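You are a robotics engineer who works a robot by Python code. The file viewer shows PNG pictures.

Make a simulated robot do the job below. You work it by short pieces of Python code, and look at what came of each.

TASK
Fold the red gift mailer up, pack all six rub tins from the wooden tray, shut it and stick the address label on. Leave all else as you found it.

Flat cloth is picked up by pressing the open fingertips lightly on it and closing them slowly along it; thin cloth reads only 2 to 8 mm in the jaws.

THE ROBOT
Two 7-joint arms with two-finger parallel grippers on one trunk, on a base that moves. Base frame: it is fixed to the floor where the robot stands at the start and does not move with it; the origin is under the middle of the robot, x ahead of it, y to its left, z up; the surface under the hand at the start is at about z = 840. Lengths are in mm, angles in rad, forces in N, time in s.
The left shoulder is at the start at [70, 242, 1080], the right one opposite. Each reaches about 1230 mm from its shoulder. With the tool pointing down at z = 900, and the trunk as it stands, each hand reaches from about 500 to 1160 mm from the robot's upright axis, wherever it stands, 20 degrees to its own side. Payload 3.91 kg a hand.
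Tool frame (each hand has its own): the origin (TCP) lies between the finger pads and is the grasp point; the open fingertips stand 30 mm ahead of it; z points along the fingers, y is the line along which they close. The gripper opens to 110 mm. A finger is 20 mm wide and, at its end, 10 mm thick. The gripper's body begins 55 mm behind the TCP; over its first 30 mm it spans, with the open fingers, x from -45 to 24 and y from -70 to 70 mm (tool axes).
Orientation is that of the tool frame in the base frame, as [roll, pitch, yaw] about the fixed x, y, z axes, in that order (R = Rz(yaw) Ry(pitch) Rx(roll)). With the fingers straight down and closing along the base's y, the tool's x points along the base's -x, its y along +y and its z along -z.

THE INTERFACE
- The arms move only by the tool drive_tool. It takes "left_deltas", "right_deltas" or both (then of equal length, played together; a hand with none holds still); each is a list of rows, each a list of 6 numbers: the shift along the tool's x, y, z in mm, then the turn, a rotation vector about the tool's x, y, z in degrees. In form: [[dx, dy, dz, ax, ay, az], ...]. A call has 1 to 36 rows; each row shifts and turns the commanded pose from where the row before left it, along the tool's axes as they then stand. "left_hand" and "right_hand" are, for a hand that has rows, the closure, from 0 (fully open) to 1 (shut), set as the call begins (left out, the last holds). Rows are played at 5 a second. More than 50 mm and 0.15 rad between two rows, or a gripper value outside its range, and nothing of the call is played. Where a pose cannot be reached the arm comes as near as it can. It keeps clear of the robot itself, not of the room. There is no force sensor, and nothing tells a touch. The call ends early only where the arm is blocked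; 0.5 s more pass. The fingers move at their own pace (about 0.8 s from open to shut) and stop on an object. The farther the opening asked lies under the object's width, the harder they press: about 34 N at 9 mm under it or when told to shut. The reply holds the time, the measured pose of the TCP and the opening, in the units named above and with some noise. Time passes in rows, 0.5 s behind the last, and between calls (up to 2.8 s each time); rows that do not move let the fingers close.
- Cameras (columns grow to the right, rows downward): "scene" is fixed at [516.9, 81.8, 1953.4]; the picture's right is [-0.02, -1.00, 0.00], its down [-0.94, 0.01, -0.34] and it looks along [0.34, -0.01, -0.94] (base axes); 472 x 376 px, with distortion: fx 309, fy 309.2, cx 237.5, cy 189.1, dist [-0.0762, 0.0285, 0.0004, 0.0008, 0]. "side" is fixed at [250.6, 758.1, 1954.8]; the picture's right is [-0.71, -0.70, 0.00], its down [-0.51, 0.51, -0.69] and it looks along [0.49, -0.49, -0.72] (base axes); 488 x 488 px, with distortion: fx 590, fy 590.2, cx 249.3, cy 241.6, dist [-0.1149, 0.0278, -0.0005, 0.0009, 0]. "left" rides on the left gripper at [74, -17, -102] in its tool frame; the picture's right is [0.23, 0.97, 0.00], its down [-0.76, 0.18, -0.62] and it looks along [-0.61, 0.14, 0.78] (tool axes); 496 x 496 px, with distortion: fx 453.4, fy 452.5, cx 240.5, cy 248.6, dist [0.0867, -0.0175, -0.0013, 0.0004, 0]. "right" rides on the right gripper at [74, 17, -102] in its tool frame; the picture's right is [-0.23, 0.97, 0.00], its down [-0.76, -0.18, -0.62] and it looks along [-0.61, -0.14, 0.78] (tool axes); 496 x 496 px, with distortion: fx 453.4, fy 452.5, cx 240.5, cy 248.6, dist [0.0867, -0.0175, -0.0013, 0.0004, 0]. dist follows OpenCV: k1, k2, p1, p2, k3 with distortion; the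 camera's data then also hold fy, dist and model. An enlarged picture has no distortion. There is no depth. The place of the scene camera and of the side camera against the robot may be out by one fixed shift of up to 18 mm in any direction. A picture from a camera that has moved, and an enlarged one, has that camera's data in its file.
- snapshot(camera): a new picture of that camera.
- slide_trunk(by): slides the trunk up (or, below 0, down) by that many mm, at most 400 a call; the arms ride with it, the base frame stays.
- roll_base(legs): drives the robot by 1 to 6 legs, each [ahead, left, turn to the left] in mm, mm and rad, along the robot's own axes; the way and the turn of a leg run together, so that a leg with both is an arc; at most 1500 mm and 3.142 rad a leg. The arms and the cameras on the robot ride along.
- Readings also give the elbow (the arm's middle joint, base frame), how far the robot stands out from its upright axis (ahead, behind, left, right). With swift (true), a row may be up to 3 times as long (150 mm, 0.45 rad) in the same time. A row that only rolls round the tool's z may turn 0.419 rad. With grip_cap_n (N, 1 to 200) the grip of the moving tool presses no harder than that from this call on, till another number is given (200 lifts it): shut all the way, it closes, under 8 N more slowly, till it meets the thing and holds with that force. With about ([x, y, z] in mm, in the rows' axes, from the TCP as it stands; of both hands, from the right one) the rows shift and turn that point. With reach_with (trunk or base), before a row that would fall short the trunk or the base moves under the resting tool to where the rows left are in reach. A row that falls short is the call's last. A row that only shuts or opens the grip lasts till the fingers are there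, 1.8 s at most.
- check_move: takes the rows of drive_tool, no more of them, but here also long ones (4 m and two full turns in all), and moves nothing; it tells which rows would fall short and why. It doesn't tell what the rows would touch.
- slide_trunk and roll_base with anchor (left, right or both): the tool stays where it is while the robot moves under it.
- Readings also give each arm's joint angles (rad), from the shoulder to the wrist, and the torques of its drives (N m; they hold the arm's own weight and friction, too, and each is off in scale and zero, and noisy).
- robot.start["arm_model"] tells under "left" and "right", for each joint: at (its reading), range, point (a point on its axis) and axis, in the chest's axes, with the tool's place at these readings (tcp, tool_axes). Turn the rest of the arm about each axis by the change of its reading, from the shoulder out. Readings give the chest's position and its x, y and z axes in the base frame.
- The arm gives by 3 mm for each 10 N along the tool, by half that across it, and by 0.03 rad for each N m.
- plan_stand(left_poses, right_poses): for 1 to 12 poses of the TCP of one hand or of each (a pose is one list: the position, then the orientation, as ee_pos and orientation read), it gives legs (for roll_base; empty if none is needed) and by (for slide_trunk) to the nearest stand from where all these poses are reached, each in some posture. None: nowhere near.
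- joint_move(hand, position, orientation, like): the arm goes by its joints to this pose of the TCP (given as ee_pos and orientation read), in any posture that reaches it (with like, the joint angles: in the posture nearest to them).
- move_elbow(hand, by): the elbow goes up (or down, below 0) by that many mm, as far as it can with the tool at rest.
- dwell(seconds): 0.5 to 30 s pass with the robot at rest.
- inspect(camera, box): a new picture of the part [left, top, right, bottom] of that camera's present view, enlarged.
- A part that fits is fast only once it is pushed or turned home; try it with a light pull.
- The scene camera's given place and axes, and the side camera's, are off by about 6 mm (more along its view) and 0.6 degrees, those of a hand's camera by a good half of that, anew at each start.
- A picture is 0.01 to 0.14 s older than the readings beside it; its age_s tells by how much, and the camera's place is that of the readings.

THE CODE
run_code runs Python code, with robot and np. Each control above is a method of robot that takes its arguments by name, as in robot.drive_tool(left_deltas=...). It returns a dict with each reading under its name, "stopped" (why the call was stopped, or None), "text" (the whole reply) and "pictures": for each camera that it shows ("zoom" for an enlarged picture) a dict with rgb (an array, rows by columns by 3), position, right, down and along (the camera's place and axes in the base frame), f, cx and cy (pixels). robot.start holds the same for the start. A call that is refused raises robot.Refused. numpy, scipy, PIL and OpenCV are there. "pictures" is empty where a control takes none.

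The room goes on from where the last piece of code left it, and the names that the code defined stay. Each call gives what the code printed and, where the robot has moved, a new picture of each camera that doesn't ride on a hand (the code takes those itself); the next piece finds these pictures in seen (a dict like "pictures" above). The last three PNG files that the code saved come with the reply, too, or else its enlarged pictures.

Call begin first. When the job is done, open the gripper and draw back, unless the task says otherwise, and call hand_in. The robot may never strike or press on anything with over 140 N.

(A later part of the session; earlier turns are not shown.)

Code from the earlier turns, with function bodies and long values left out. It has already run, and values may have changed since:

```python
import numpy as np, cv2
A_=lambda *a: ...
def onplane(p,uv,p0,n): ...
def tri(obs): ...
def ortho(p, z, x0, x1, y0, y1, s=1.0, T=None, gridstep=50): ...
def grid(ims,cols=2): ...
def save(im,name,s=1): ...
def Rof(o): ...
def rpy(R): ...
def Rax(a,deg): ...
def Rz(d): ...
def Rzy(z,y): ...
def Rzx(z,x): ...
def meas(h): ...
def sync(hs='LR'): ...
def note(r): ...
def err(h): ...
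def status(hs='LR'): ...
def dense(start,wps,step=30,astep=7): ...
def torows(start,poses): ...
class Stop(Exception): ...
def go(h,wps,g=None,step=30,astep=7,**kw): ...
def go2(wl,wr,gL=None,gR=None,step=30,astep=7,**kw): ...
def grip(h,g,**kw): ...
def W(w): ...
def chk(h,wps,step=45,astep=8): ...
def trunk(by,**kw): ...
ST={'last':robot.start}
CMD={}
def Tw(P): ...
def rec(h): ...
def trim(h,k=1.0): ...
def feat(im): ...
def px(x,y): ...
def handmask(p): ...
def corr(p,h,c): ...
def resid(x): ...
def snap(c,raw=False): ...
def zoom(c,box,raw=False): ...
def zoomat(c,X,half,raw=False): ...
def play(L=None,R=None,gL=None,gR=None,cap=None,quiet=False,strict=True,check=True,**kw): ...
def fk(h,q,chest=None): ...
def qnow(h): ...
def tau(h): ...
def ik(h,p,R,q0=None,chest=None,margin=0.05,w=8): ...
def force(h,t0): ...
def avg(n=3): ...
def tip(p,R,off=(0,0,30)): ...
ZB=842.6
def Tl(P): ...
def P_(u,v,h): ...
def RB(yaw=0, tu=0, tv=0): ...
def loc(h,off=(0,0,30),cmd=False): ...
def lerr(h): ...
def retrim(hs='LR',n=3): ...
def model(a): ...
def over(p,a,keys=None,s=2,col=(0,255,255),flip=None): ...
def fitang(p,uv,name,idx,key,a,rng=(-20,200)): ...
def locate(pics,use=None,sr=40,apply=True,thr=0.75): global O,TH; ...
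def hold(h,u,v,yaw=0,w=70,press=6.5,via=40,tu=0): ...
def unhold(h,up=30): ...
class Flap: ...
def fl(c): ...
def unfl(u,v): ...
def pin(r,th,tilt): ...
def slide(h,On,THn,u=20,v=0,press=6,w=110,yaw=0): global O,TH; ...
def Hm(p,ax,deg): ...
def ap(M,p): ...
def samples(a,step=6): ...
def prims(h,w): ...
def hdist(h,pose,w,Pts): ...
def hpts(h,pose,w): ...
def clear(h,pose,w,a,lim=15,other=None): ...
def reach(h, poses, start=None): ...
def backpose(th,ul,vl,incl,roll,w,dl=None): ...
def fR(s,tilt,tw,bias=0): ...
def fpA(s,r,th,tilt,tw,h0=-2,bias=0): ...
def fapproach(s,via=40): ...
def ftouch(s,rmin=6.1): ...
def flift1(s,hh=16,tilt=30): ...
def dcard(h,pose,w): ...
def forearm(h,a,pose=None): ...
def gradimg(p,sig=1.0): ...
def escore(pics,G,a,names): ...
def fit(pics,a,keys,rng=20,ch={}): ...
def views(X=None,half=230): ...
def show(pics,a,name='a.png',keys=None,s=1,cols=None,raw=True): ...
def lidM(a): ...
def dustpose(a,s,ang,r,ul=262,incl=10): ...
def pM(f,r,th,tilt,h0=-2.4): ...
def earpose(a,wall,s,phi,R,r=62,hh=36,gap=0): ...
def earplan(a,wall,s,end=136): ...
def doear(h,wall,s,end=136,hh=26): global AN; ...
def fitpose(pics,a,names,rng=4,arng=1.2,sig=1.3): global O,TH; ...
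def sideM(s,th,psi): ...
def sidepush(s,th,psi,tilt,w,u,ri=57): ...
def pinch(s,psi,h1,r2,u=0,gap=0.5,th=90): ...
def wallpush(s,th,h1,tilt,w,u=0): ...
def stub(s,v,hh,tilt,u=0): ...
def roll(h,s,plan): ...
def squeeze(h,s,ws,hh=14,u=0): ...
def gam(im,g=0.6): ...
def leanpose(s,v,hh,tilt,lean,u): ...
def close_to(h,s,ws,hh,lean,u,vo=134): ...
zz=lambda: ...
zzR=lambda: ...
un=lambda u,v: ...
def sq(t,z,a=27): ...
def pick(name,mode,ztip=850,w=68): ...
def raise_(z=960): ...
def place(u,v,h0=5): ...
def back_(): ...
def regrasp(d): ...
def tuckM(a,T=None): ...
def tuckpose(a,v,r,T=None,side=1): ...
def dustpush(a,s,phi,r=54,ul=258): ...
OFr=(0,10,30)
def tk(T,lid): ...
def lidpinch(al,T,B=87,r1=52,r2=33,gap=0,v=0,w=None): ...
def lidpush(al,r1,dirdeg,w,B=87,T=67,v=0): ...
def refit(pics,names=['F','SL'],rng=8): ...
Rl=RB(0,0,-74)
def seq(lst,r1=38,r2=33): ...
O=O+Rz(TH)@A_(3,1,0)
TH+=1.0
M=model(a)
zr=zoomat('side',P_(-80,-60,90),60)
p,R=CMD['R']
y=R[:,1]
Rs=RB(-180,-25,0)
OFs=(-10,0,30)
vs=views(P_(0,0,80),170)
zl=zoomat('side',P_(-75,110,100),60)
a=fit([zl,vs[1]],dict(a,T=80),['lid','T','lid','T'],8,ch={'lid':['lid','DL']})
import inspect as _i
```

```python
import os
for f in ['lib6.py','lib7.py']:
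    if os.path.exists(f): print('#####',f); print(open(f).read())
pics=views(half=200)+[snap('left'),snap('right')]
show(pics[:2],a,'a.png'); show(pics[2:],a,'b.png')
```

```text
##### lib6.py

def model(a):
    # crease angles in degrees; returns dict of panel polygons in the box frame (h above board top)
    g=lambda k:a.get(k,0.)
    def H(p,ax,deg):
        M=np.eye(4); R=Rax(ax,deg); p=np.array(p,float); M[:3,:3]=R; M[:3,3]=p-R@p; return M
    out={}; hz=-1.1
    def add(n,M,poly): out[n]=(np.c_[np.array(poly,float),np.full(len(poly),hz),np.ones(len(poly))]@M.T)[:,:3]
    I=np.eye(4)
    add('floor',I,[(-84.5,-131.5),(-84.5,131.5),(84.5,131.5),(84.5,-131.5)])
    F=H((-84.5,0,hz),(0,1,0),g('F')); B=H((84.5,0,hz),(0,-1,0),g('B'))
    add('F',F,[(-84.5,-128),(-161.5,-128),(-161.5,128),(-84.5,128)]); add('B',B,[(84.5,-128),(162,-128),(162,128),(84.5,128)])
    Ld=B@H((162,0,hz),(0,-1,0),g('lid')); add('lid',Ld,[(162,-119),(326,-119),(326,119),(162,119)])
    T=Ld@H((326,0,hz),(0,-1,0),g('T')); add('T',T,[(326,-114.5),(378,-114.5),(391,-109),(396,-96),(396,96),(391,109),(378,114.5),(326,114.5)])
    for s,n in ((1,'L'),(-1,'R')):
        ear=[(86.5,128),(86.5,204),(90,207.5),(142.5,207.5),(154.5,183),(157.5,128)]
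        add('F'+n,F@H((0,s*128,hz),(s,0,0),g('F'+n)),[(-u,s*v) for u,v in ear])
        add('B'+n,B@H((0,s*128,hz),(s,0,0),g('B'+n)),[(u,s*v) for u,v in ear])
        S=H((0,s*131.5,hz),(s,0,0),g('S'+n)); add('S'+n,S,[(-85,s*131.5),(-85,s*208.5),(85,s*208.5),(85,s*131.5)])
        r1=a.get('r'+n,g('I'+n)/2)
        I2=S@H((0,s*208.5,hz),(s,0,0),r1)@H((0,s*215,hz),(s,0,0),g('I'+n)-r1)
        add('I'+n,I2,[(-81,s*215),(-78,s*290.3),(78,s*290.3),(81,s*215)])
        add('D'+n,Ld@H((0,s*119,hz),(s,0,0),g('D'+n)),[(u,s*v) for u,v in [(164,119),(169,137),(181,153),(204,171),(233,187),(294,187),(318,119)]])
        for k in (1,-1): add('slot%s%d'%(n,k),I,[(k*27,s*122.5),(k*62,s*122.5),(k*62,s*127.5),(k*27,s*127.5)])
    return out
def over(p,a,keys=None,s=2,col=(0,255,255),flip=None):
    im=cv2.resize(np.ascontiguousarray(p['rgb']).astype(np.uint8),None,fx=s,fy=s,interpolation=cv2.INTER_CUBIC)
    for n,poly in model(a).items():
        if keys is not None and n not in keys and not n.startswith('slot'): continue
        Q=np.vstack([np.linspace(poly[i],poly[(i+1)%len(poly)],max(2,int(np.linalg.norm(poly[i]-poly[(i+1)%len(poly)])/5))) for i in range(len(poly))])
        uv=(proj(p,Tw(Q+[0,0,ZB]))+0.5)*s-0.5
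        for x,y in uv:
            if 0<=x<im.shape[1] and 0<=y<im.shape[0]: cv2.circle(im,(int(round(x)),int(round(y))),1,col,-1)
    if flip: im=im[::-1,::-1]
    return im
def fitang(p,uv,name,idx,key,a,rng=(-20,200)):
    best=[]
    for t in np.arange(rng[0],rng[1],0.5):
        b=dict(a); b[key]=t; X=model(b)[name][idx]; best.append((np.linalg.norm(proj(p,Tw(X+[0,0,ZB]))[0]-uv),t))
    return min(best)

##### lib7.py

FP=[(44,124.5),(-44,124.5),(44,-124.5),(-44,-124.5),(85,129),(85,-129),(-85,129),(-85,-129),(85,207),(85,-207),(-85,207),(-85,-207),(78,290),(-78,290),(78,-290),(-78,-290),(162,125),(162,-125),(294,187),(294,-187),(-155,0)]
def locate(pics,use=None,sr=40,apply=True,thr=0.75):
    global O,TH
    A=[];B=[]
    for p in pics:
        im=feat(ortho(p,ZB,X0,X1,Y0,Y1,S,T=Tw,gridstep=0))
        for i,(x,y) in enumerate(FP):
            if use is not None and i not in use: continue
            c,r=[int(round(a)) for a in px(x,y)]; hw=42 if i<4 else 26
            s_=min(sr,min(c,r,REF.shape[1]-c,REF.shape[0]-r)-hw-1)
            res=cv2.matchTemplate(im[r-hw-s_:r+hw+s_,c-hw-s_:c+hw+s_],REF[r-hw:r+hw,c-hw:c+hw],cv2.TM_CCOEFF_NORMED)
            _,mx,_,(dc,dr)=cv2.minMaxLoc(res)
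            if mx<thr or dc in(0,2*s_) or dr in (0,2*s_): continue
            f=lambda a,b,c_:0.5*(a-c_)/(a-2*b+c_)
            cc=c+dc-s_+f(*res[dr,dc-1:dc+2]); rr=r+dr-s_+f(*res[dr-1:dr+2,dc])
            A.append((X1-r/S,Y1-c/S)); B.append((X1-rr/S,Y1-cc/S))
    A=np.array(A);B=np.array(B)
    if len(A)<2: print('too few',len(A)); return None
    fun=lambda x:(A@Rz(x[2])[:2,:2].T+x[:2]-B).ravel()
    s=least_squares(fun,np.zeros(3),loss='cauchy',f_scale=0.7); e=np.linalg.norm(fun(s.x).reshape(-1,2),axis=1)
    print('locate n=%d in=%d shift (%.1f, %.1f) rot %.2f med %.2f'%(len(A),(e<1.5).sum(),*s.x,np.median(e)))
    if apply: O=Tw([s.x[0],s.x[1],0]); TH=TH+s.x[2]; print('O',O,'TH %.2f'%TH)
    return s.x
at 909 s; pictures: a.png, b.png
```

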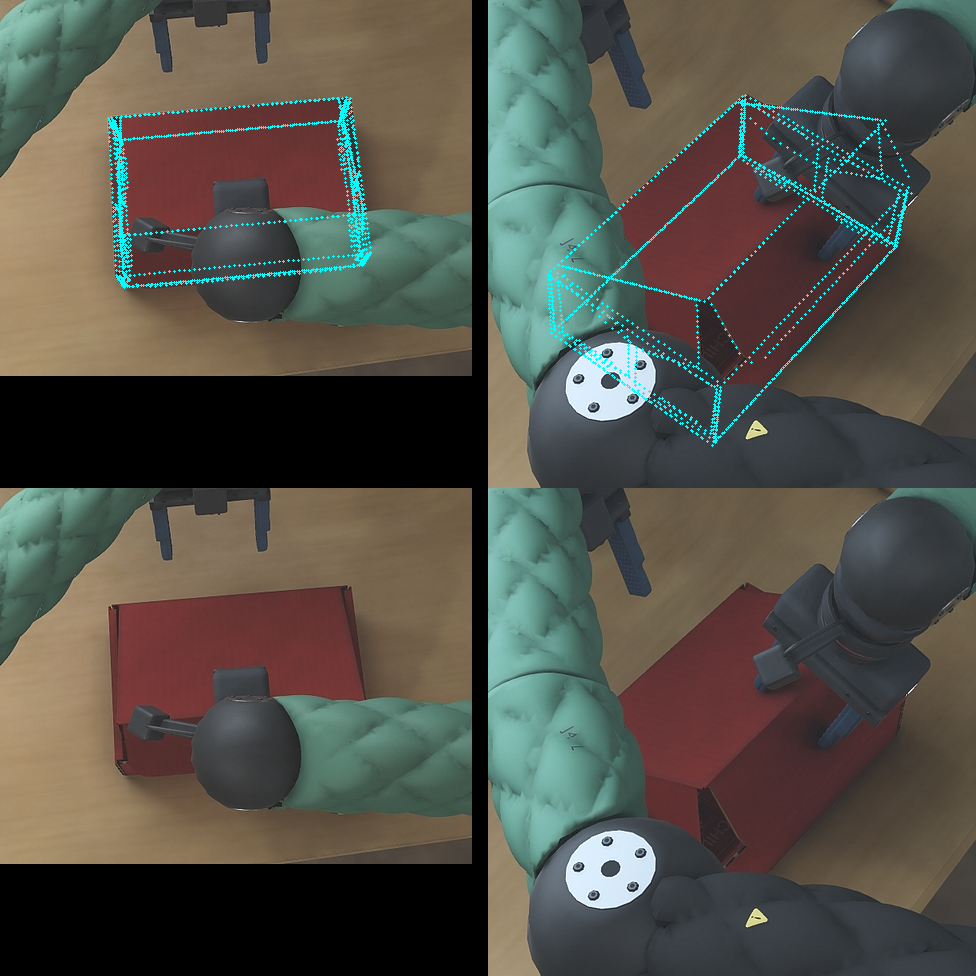

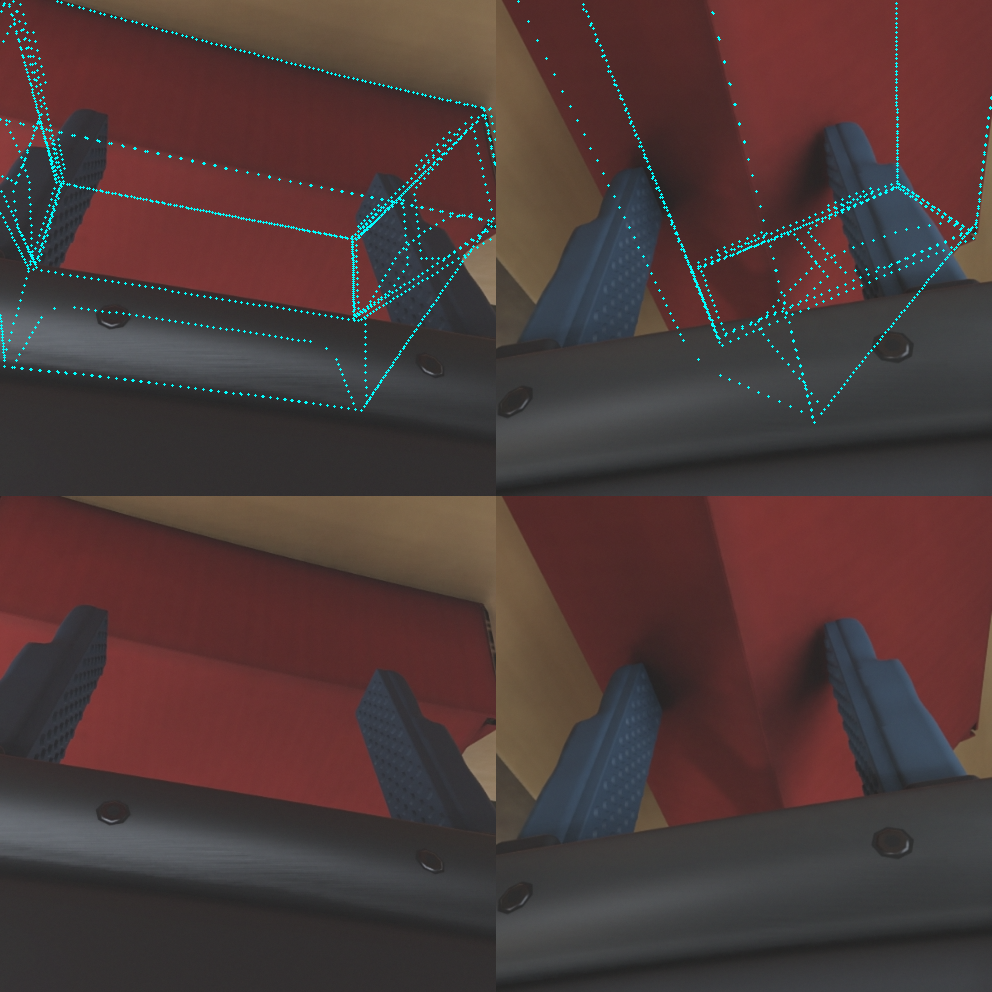

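```python
print(loc('L',OFs))
go('L',[tip(P_(100,0,70),Rs,OFs),tip(P_(97,0,22),Rs,OFs)+(15,)],quiet=True)
retrim('L',2)
go('L',[tip(P_(88,0,22),Rs,OFs)+(4,)],quiet=True)
print(loc('L',OFs)); status()
pics=views(half=200)+[snap('left'),snap('right')]
show(pics,a,'a.png',cols=4)
```

```text
[118.3  13.9 111.6]
trim {'L': array([ 1.1, -1.1, -0.4])}
[87.9  0.7 23.5]
L t=912 p [895.1  91.6 889.1] err [-0.2  0.7  1.5] [-0.3 -0.1 -0.3] w 89.6 q [1.27, 0.36, -1.43, 1.09, 1.62, -1.76, -2.31] elb [ 567.  401. 1129.]
R t=912 p [ 716.4   77.7 1000.2] err [-0.3  0.2 -2.2] [-0.1  0.  -0.1] w 56.3 q [1.46, 0.41, -1.62, 1.92, -2.04, 1.48, -0.1] elb [ 579. -423. 1221.]
at 912 s; pictures: scene, side, a.png
```

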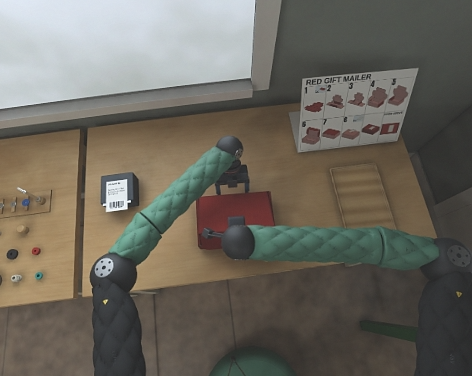

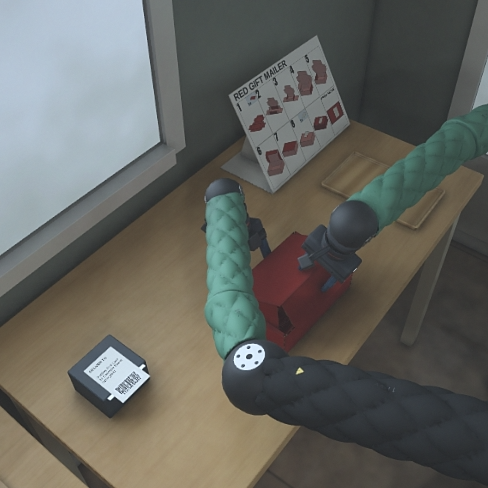

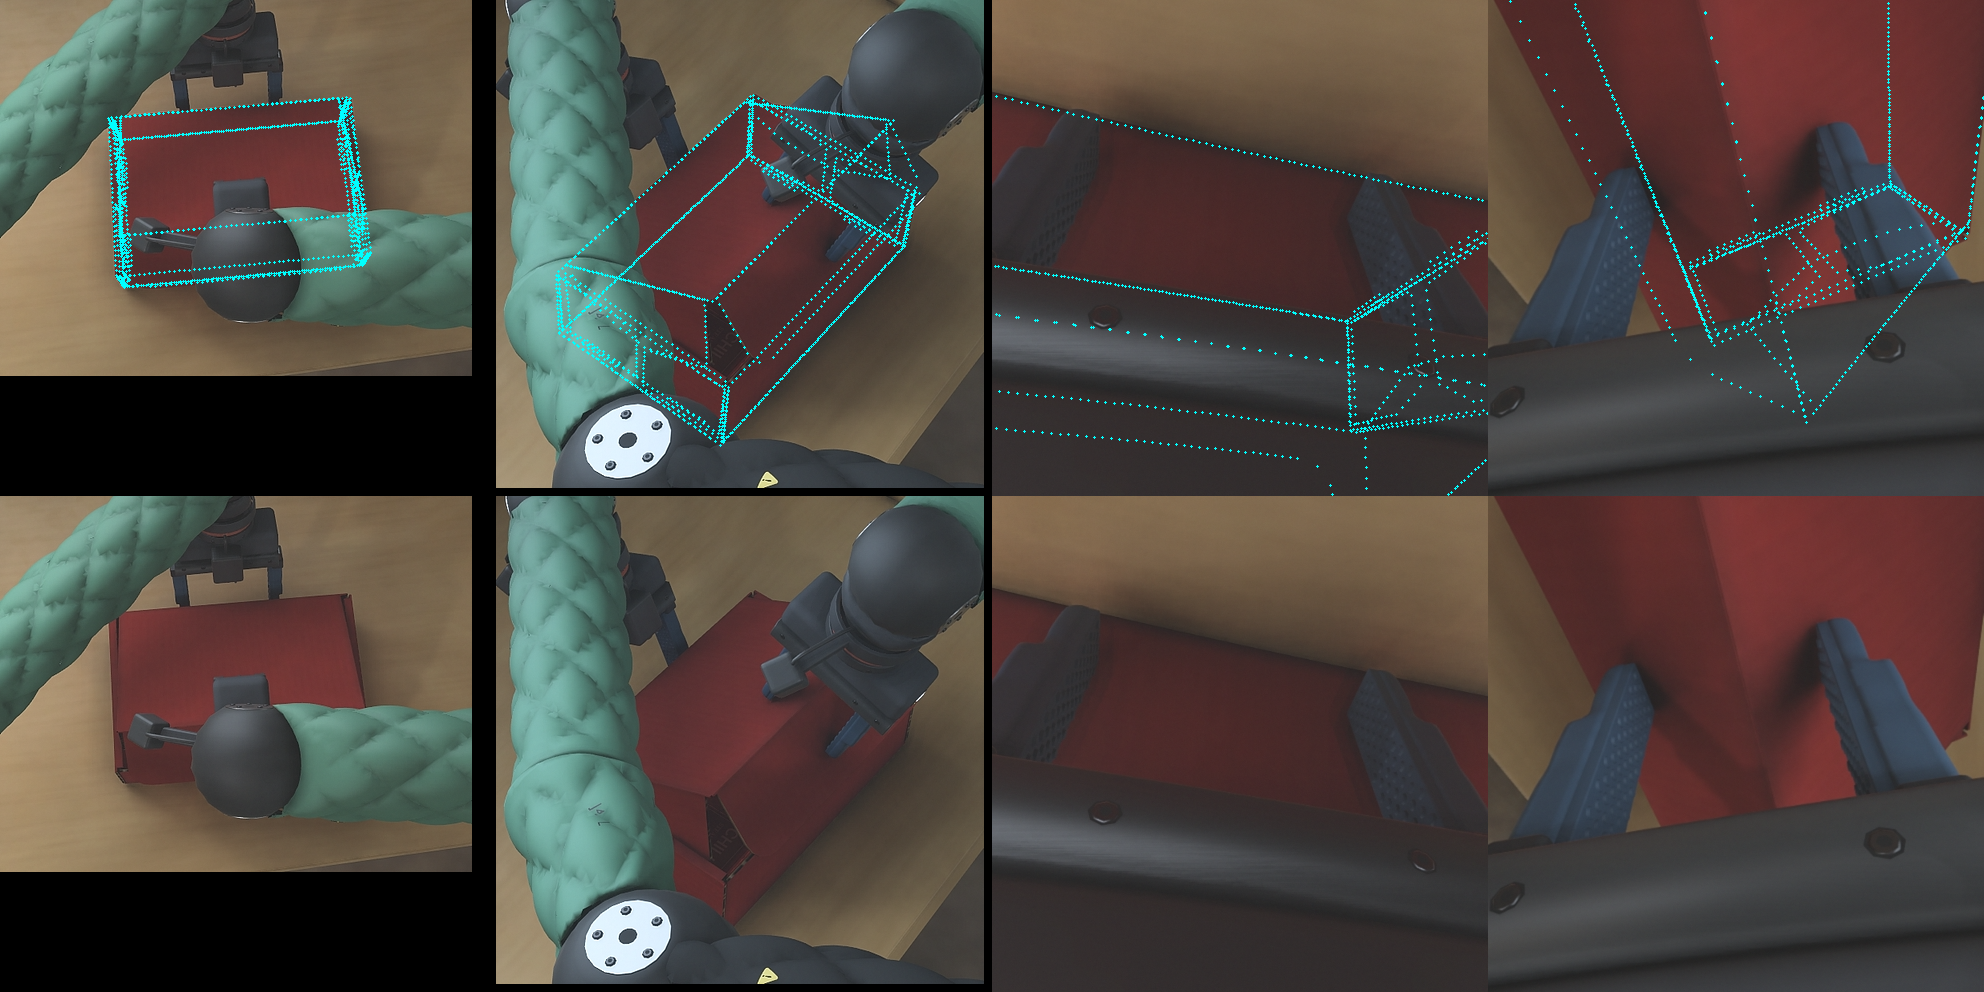

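```python
a=seq([(28,80,0),(30,85,0),(30,92,0),(30,100,0),(30,106,0)])
status()
pics=views(half=200)+[snap('left'),snap('right')]
show([pics[1],pics[3]],a,'a.png')
z=zoomat('side',P_(-70,110,100),80); show([z],a,'b.png',keys=['T','lid','F'],s=1,cols=2)
```

```text
28 80 w 56/56.3 [ 0.3  0.4 -0.6]; 30 85 w 54/54.7 [ 0.5 -0.4 -2.4]; 30 92 w 51/51.3 [ 0.1  0.3 -0.9]; 30 100 w 48/48.1 [-0.1  0.3 -0.7]; 30 106 w 45/45.6 [-0.8 -0.1 -1. ]; 
L t=917 p [895.2  91.3 887.4] err [-0.1  0.4 -0.2] [-0.2 -0.4 -0.5] w 89.6 q [1.27, 0.36, -1.43, 1.09, 1.62, -1.76, -2.32] elb [ 568.  399. 1132.]
R t=917 p [ 732.    77.7 1003.7] err [-0.8 -0.1 -1. ] [-0.6  0.6  0.1] w 45.6 q [1.47, 0.4, -1.62, 1.87, -2.0, 1.48, -0.15] elb [ 580. -418. 1222.]
at 917 s; pictures: scene, side, a.png, b.png
```

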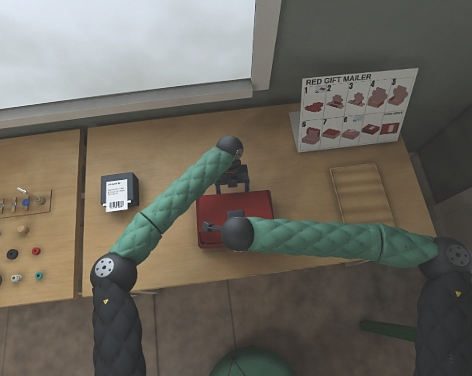

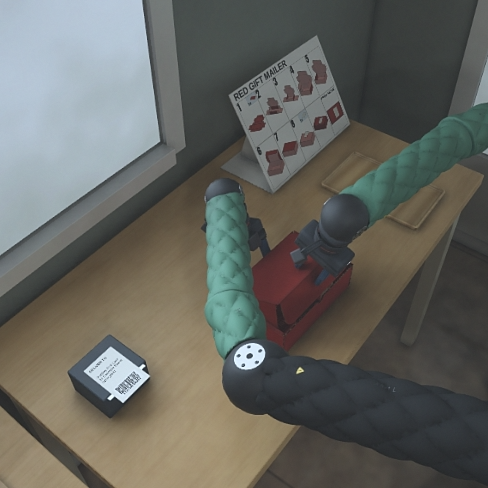

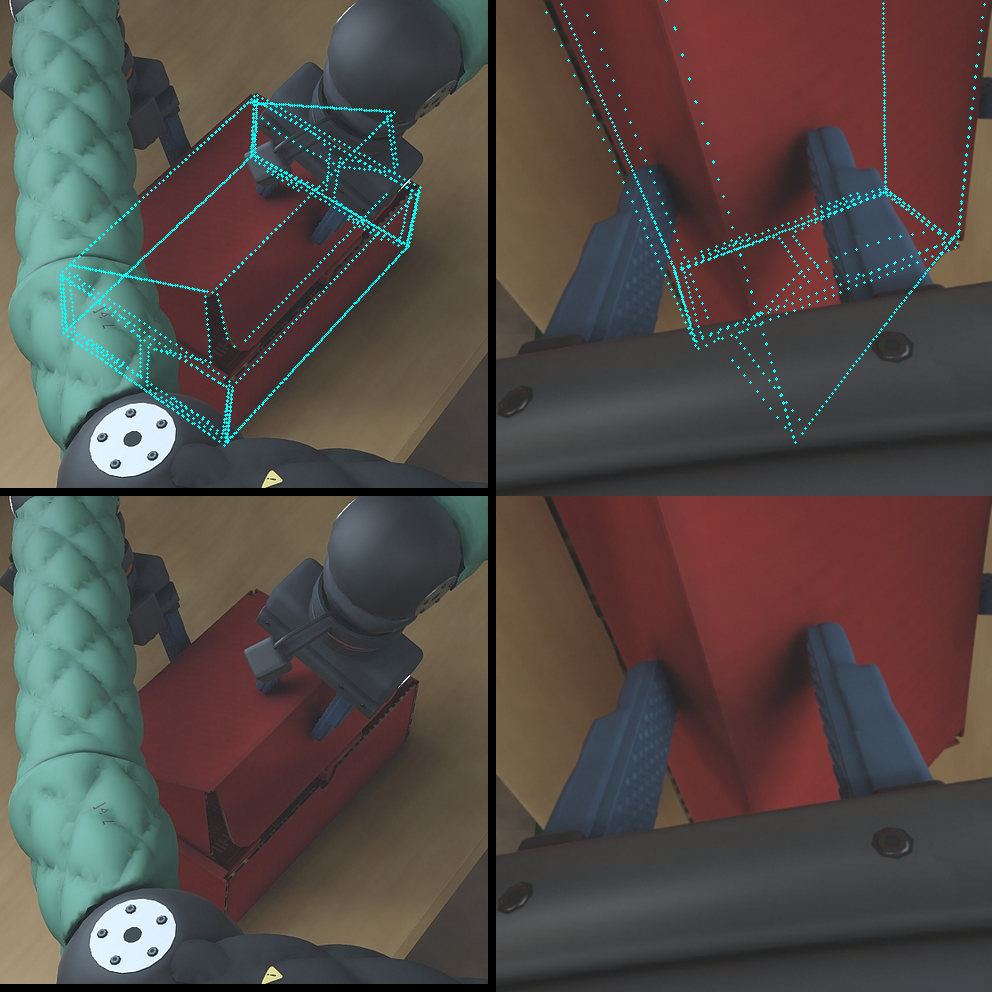

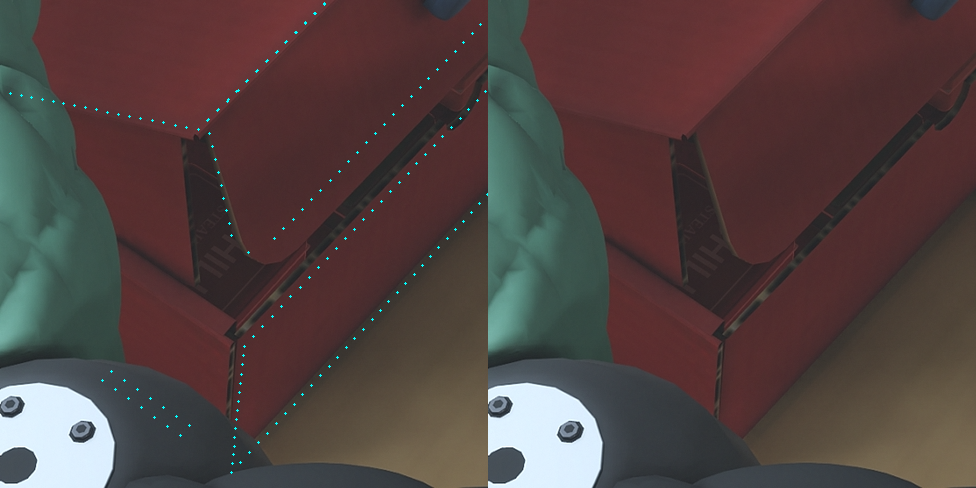

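```python
z2=zoomat('side',P_(-70,0,100),150)
pp=[z,z2,pics[3]]
a2=fit(pp,a,['lid'],6,{'lid':['lid']}); a2=fit(pp,a2,['T','F'],12,{'F':['F']})
M=model(a2); print(M['T'].round(1), M['F'].round(1))
show([z,z2,pics[3]],a2,'a.png',keys=['T','lid','F'])
```

```text
{'B': 89, 'lid': 62.0, 'DR': 84.0, 'FL': 88.0, 'DL': 85.0, 'T': 106, 'BL': 91.0, 'BR': 86.0, 'F': 89.0, 'FR': 88.0, 'SL': 90, 'IL': 180, 'SR': 90, 'IR': 180}
{'B': 89, 'lid': 62.0, 'DR': 84.0, 'FL': 88.0, 'DL': 85.0, 'T': 99.0, 'BL': 91.0, 'BR': 86.0, 'F': 91.0, 'FR': 88.0, 'SL': 90, 'IL': 180, 'SR': 90, 'IR': 180}
[[ -57.6 -114.5  155.9]
 [ -75.4 -114.5  107. ]
 [ -79.8 -109.    94.8]
 [ -81.5  -96.    90.1]
 [ -81.5   96.    90.1]
 [ -79.8  109.    94.8]
 [ -75.4  114.5  107. ]
 [ -57.6  114.5  155.9]] [[ -84.5 -128.    -1.1]
 [ -83.2 -128.    75.9]
 [ -83.2  128.    75.9]
 [ -84.5  128.    -1.1]]
at 917 s; pictures: a.png
```

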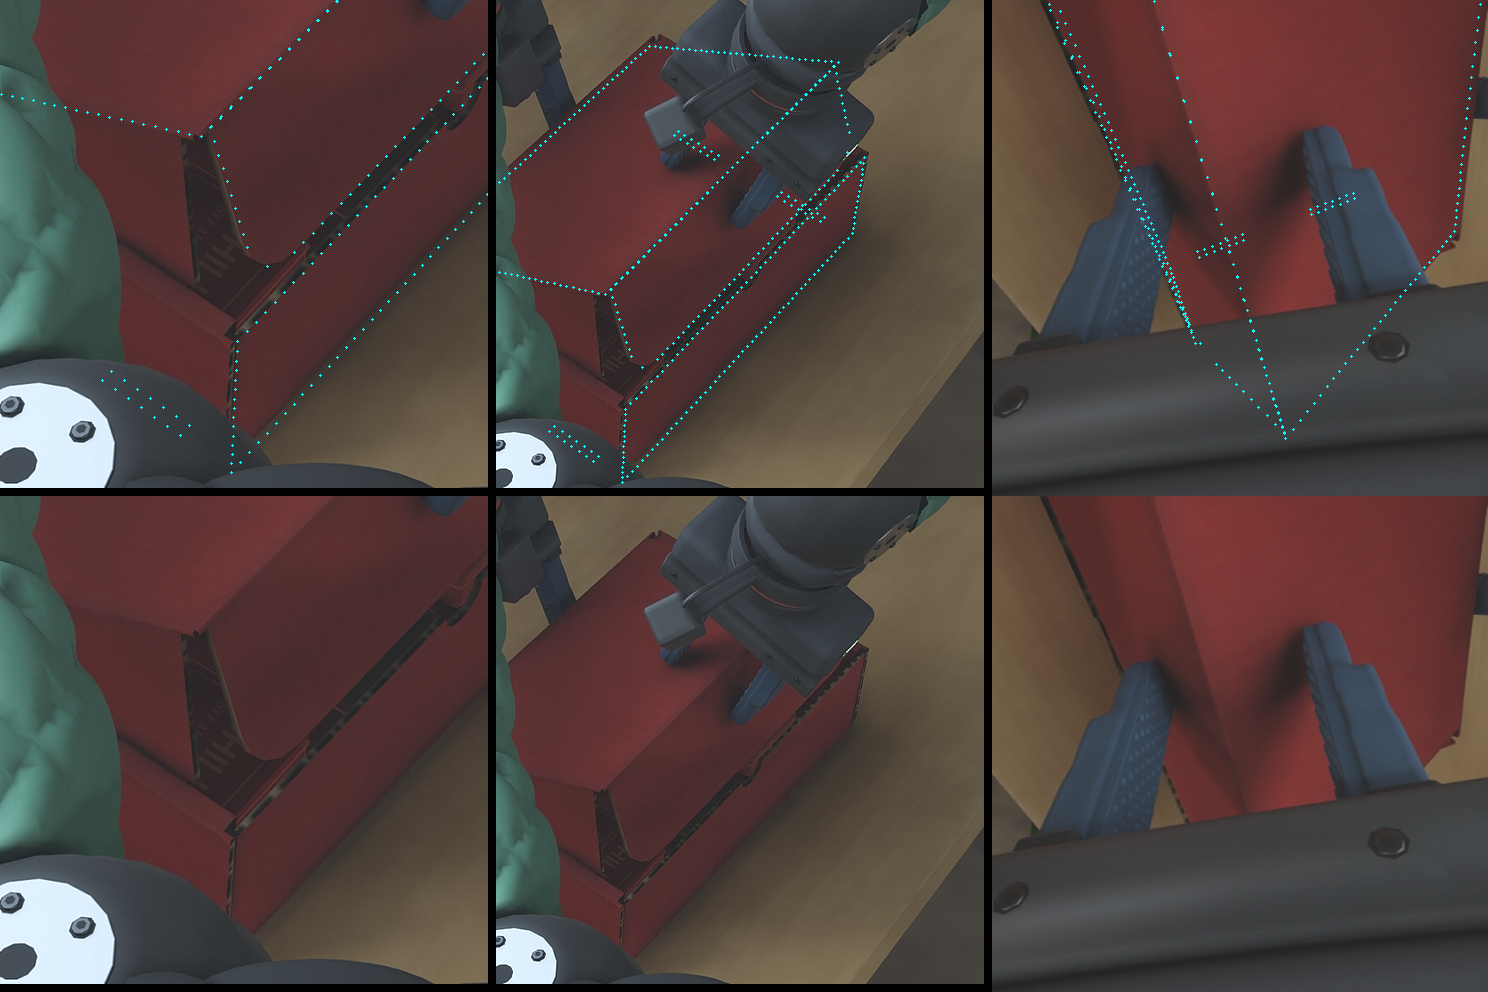

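```python
a=seq([(30,112,0),(28,112,0),(26.5,112,0)])
z=zoomat('side',P_(-70,110,100),80); z2=zoomat('side',P_(-70,0,100),150); pr=snap('right')
pp=[z,z2,pr]
a2=fit(pp,a,['lid'],6,{'lid':['lid']}); a2=fit(pp,a2,['T','F'],12,{'F':['F']})
M=model(a2); print(M['T'][3].round(1), M['F'][1].round(1))
show(pp,a2,'a.png',keys=['T','lid','F'])
```

```text
30 112 w 42/43.1 [-0.4  0.4 -1.6]; 28 112 w 42/42.7 [-0.2 -0.9 -0.7]; 26.5 112 w 42/42.7 [-0.3 -0.8 -0.5]; 
{'B': 89, 'lid': 63.5, 'DR': 84.0, 'FL': 88.0, 'DL': 85.0, 'T': 112, 'BL': 91.0, 'BR': 86.0, 'F': 89.0, 'FR': 88.0, 'SL': 90, 'IL': 180, 'SR': 90, 'IR': 180}
{'B': 89, 'lid': 63.5, 'DR': 84.0, 'FL': 88.0, 'DL': 85.0, 'T': 104.0, 'BL': 91.0, 'BR': 86.0, 'F': 91.0, 'FR': 88.0, 'SL': 90, 'IL': 180, 'SR': 90, 'IR': 180}
[-76. -96.  84.] [ -83.2 -128.    75.9]
at 919 s; pictures: scene, side, a.png
```

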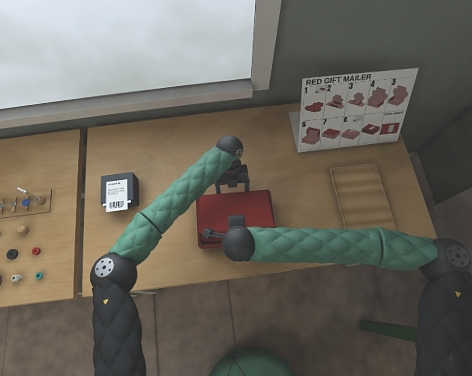

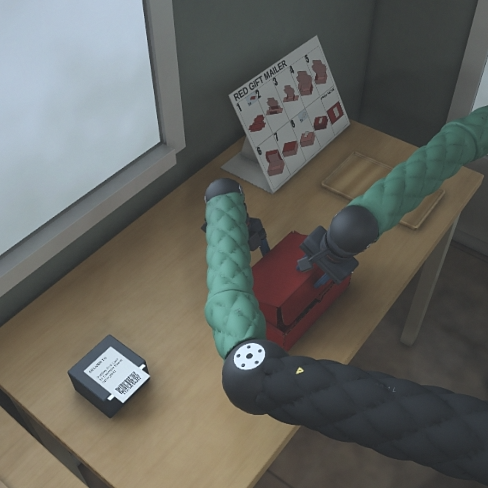

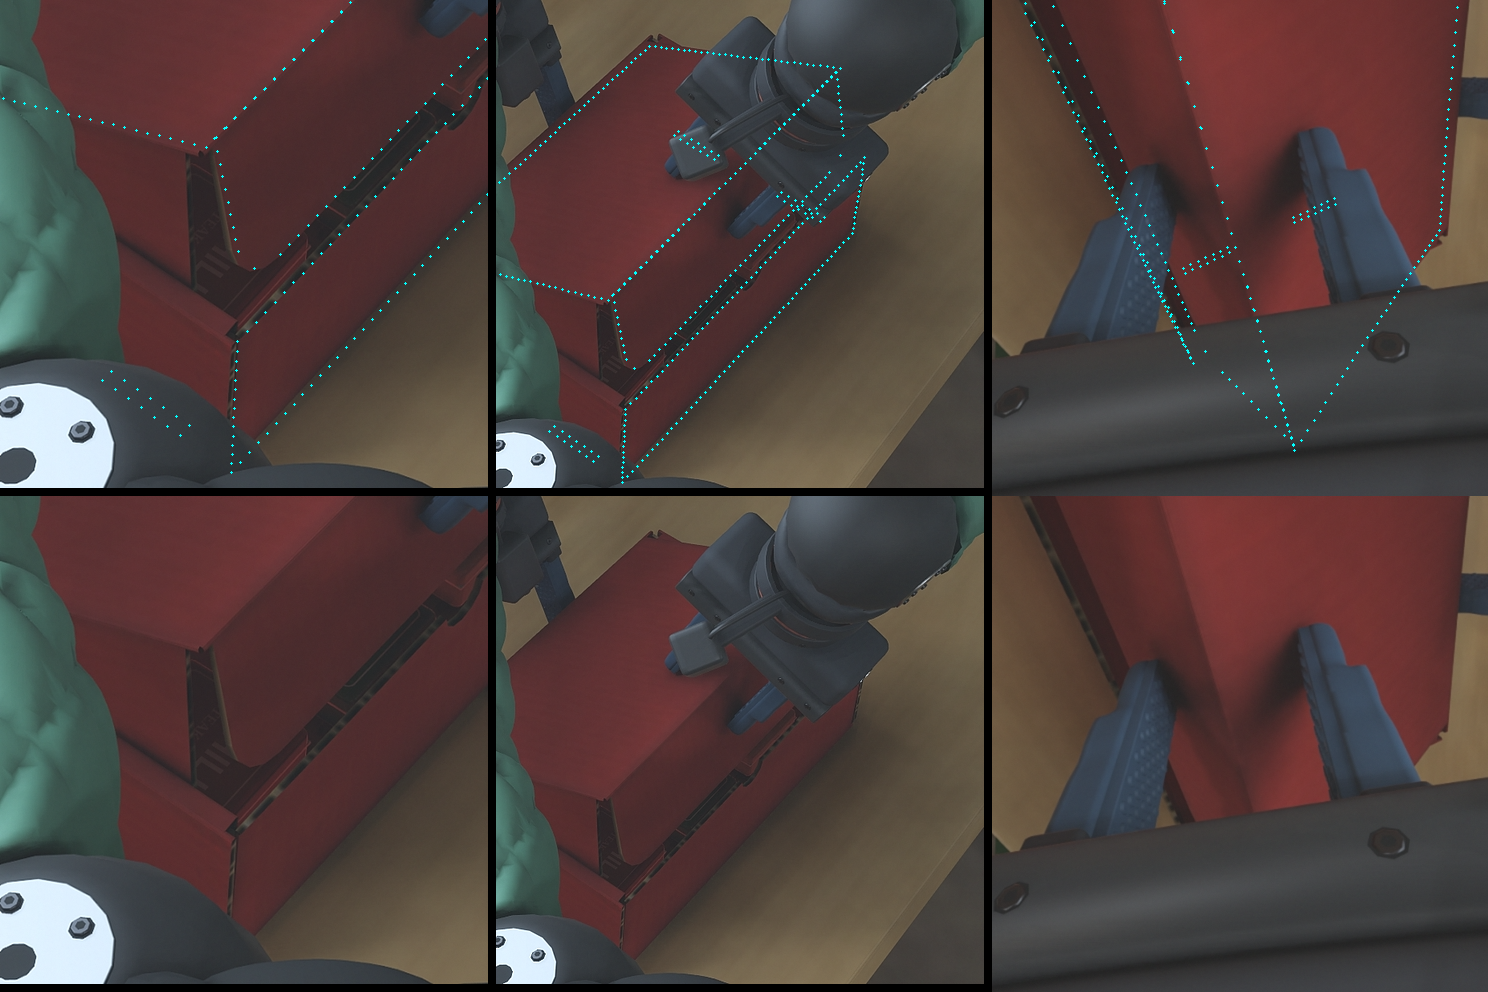

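```python
for al,T in [(24,112),(21,112),(18,109)]:
    p,w,aa=lidpinch(al,T,B=89,r1=38,r2=33); print(al,clear('R',p,w,aa,12,other=('L',CMD['L'],90)))
a=seq([(24.5,112,0),(22.5,112,0),(20,111,0),(18,109,0)])
z=zoomat('side',P_(-70,110,100),80); z2=zoomat('side',P_(-70,0,100),150); pr=snap('right')
pp=[z,z2,pr]
a2=fit(pp,a,['lid'],6,{'lid':['lid']}); a2=fit(pp,a2,['T','F'],12,{'F':['F']})
show(pp,a2,'a.png',keys=['T','lid','F'])
```

```text
24 f+/lid 2, f-/T 1
21 f+/lid 2, f-/T 1
18 f+/lid 2, f-/T 1
24.5 112 w 42/42.9 [-0.8 -0.9 -1.4]; 22.5 112 w 42/42.7 [ 0.2 -0.1 -1.5]; 20 111 w 43/42.9 [ 0.2  1.  -0.5]; 18 109 w 44/43.9 [-0.4  0.5 -2.4]; 
{'B': 89, 'lid': 72.0, 'DR': 84.0, 'FL': 88.0, 'DL': 85.0, 'T': 109, 'BL': 91.0, 'BR': 86.0, 'F': 89.0, 'FR': 88.0, 'SL': 90, 'IL': 180, 'SR': 90, 'IR': 180}
{'B': 89, 'lid': 72.0, 'DR': 84.0, 'FL': 88.0, 'DL': 85.0, 'T': 102.0, 'BL': 91.0, 'BR': 86.0, 'F': 90.0, 'FR': 88.0, 'SL': 90, 'IL': 180, 'SR': 90, 'IR': 180}
at 923 s; pictures: scene, side, a.png
```

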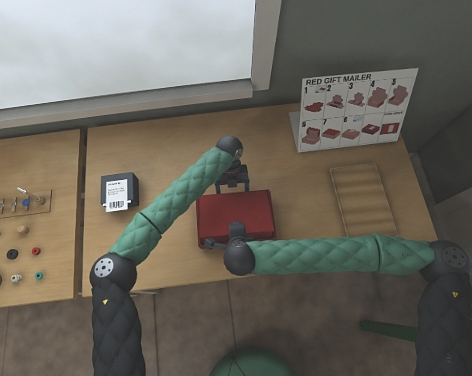

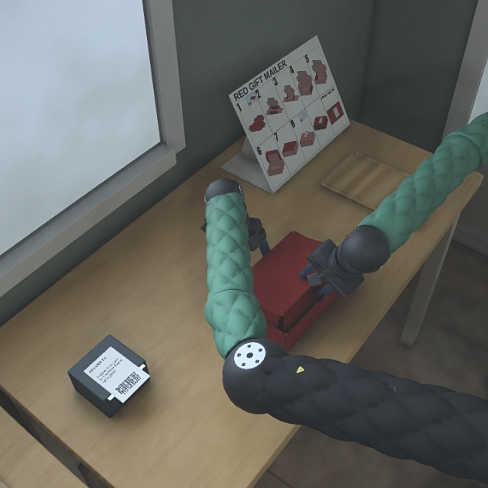

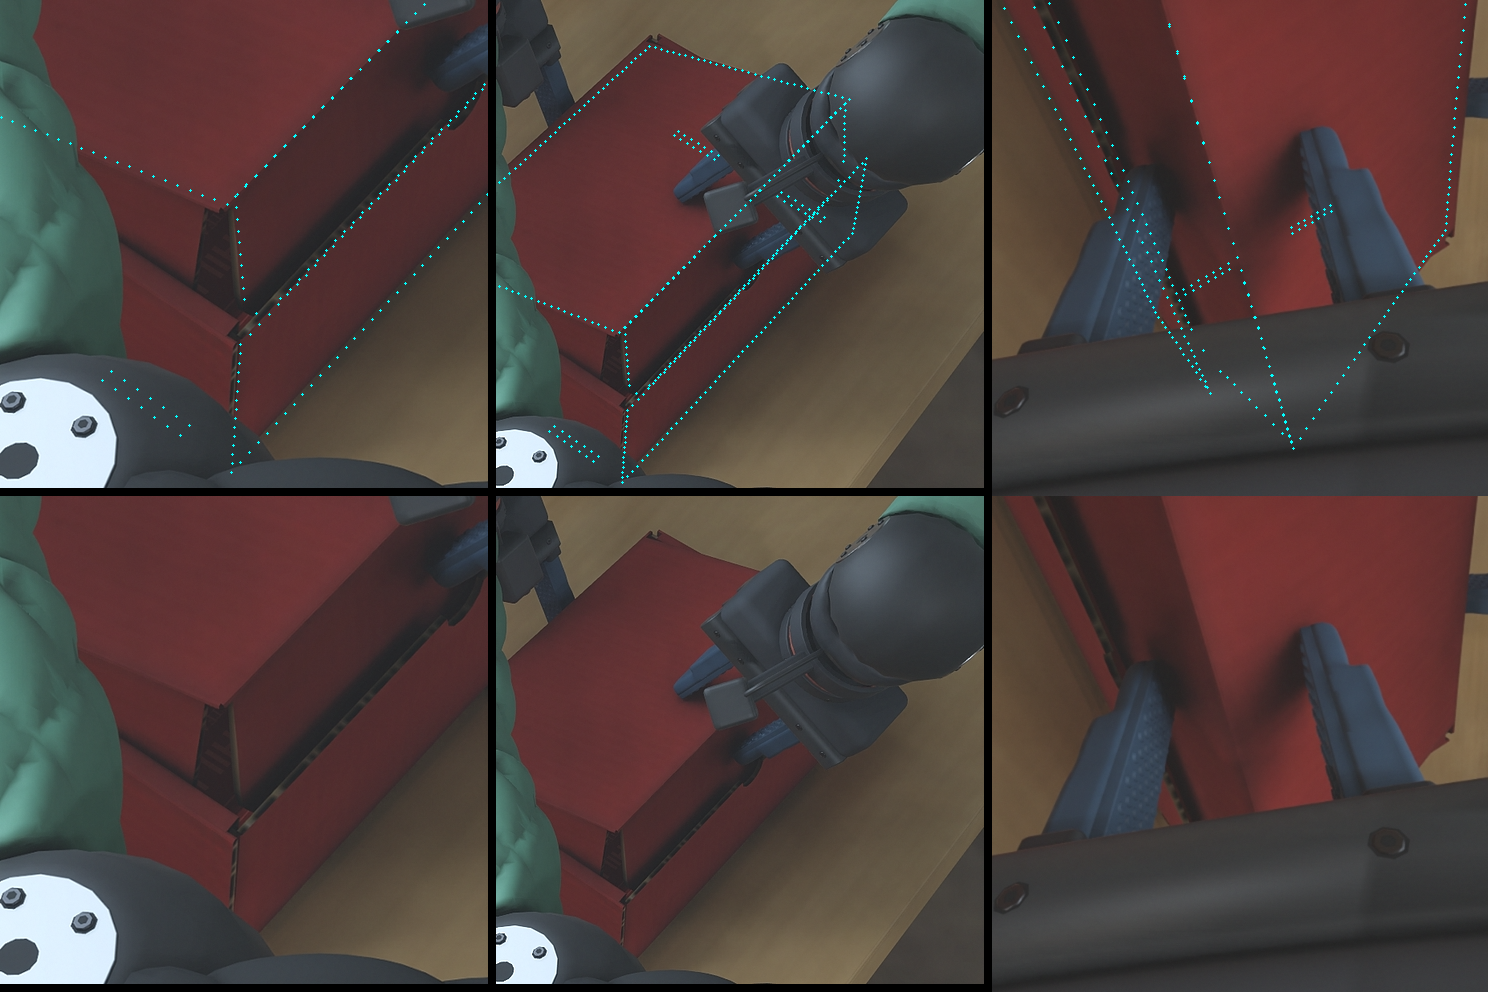

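```python
zc=CMD['R'][1][:,2]@Rz(TH); d0=np.degrees(np.arctan2(zc[2],zc[0])); print('dir',d0)
p,w,aa=lidpush(18,38,d0,44,B=89,T=100); print(p[0]-CMD['R'][0])
for al,d,w in [(17,d0,50),(16,d0,56),(15,d0-3,62),(14,d0-6,68),(13,d0-10,74),(12,-60,80),(8,-70,80),(4,-75,80),(0,-75,80)]:
    p,w,aa=lidpush(al,38,d,w,B=89,T=90); print(al,round(d),w,clear('R',p,w,aa,12,other=('L',CMD['L'],90)))
```

```text
dir -58.8647779666448
[-0.2 -0.  -0.1]
17 -59 50 f-/F 7, f+/lid 2, f-/T -3
16 -59 56 f-/F 5, f+/lid 2, f-/T 0
15 -62 62 f-/F 7, f+/lid 2, f-/T 7
14 -65 68 f+/lid 2
13 -69 74 f+/lid 2
12 -60 80 f+/lid 2
8 -70 80 f+/lid 2
4 -75 80 f+/lid 2
0 -75 80 f+/lid 2
at 923 s; pictures: none, as the robot has not moved
```

```python
def seq2(lst,r1=38):
    for al,d,w in lst:
        p,w,a=lidpush(al,r1,d,w,B=89,T=90); go('R',[p],g=W(w),astep=4,step=5,quiet=True); print(al,'w %.0f/%.1f'%(w,ST['last']['right_width']),lerr('R'),end='; ')
    print(); return a
a=seq2([(17.5,-60,50),(17,-62,56),(16,-64,63),(15,-67,70),(13,-70,78),(8,-74,78)])
z=zoomat('side',P_(-70,110,100),80); z2=zoomat('side',P_(0,0,80),180); pr=snap('right'); zs=zoomat('scene',P_(0,0,80),170)
pp=[z,z2,pr,zs]
a2=fit(pp,a,['lid'],6,{'lid':['lid']}); a2=fit(pp,a2,['F','B'],6,{'F':['F'],'B':['B','lid']})
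show(pp,a2,'a.png',keys=['lid','F'])
```

```text
17.5 w 50/49.8 [ 0.2  1.  -1.6]; 17 w 56/56.5 [-0.4 -1.  -1. ]; 16 w 63/63.4 [ 1.4  0.7 -2.8]; 15 w 70/70.3 [-0.6  0.3 -2.1]; 13 w 78/78.3 [ 0.7 -1.2 -2.6]; 8 w 78/78.2 [ 0.4 -1.3 -1. ]; 
{'B': 89, 'lid': 83.0, 'DR': 84.0, 'FL': 88.0, 'DL': 85.0, 'T': 90, 'BL': 91.0, 'BR': 86.0, 'F': 89.0, 'FR': 88.0, 'SL': 90, 'IL': 180, 'SR': 90, 'IR': 180}
{'B': 86.0, 'lid': 83.0, 'DR': 84.0, 'FL': 88.0, 'DL': 85.0, 'T': 90, 'BL': 91.0, 'BR': 86.0, 'F': 89.0, 'FR': 88.0, 'SL': 90, 'IL': 180, 'SR': 90, 'IR': 180}
at 927 s; pictures: scene, side, a.png
```

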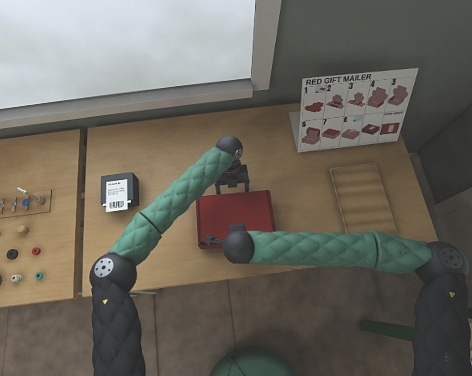

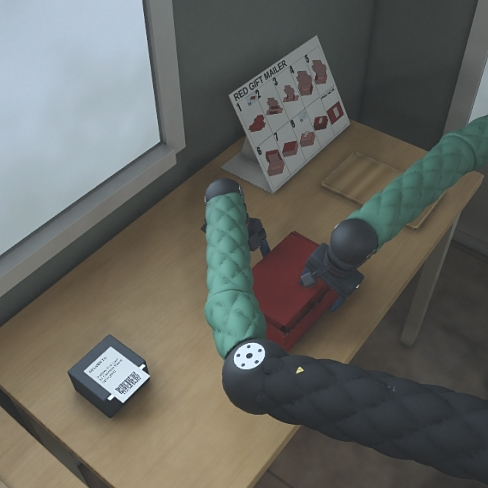

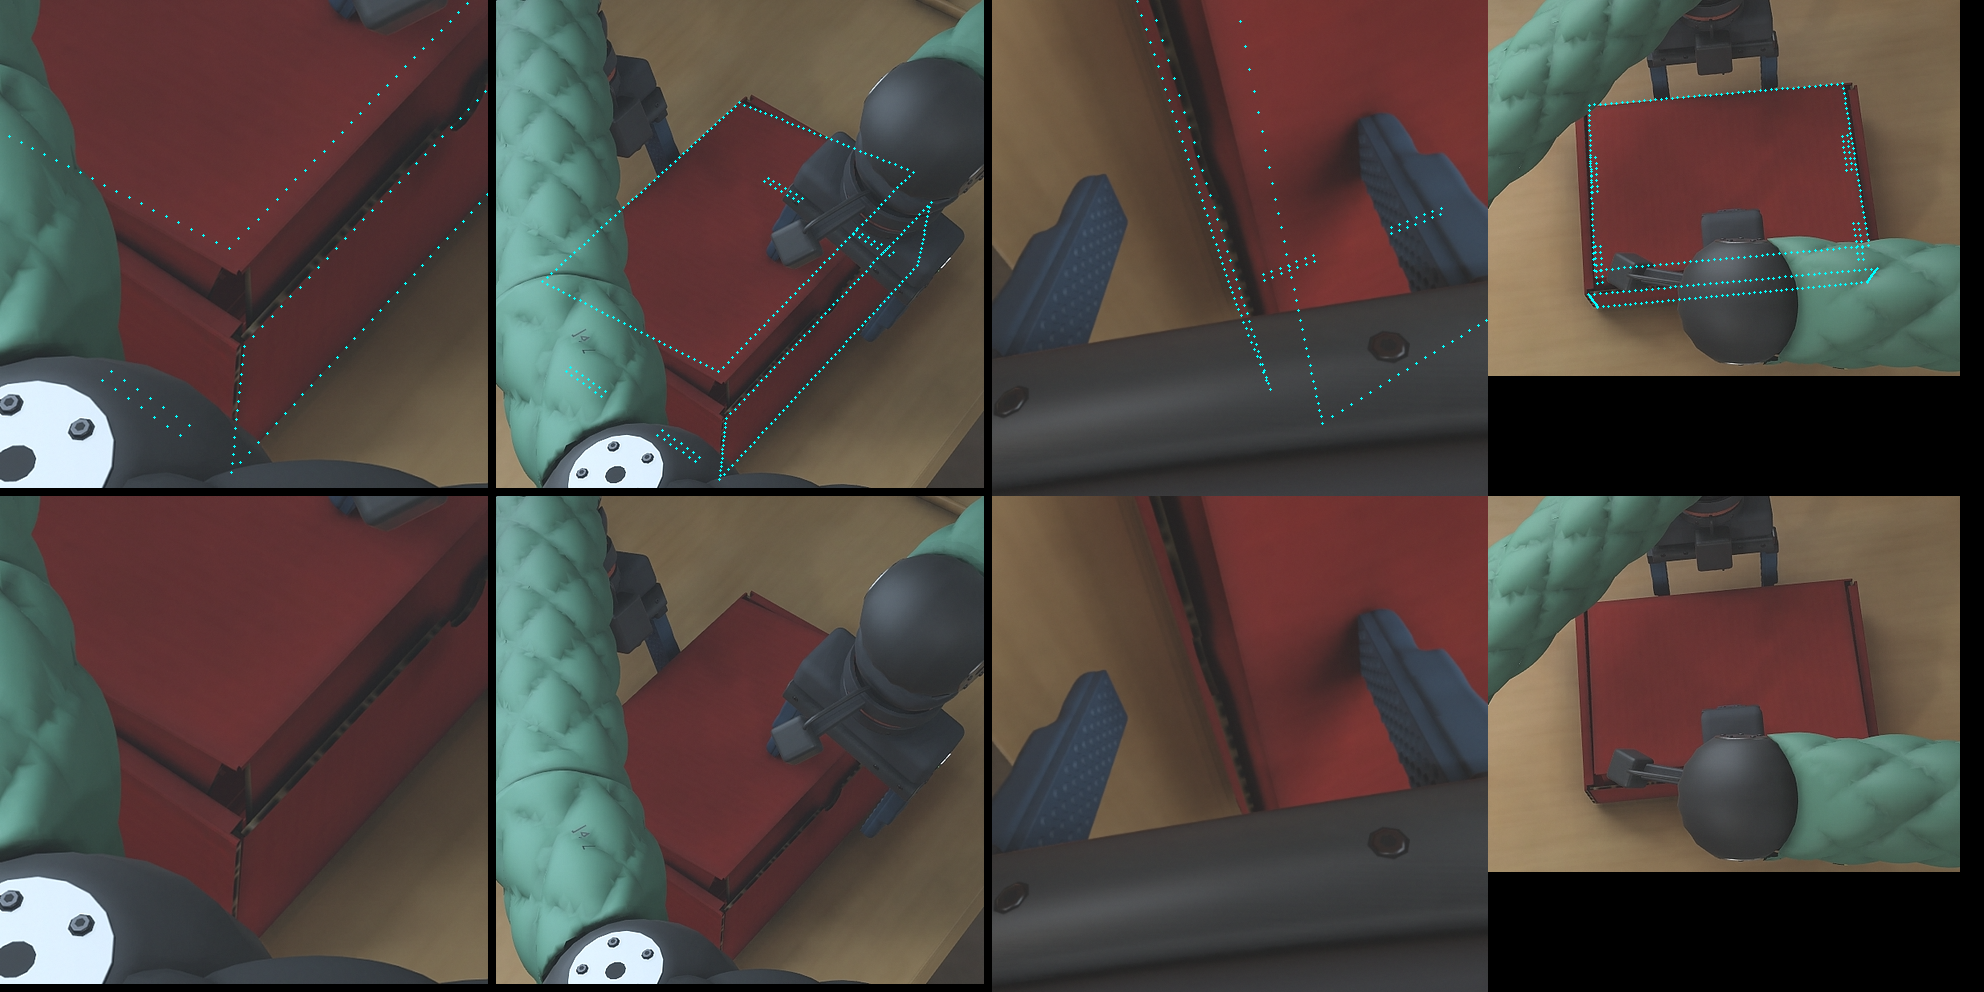

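```python
t0=avg(2)['R'][3:]
for al in [5,3,1.5,0.3]:
    p,w,a=lidpush(al,38,-76,78,B=89,T=90); go('R',[p],astep=4,step=4,quiet=True); print(al,loc('R',(0,39,30)),lerr('R'),force('R',t0)@Rz(TH))
z=zoomat('side',P_(-70,110,80),80); z2=zoomat('side',P_(0,0,80),180); pr=snap('right'); zs=zoomat('scene',P_(0,0,80),170)
pp=[z,z2,pr,zs]
show(pp,a,'a.png',keys=['lid','F'])
```

```text
5 [-38.6   0.1  87.7] [ 1.   0.1 -0.9] [2.4 0.3 1.5]
3 [-39.6  -0.7  82.8] [ 0.3 -0.8 -1.6] [0.7 3.4 0.1]
1.5 [-39.5   0.5  77.9] [ 0.5  0.4 -3.2] [-1.  -1.   3.9]
0.3 [-39.1  -0.1  76.4] [ 1.  -0.2 -2. ] [1.3 1.2 1.6]
at 931 s; pictures: scene, side, a.png
```

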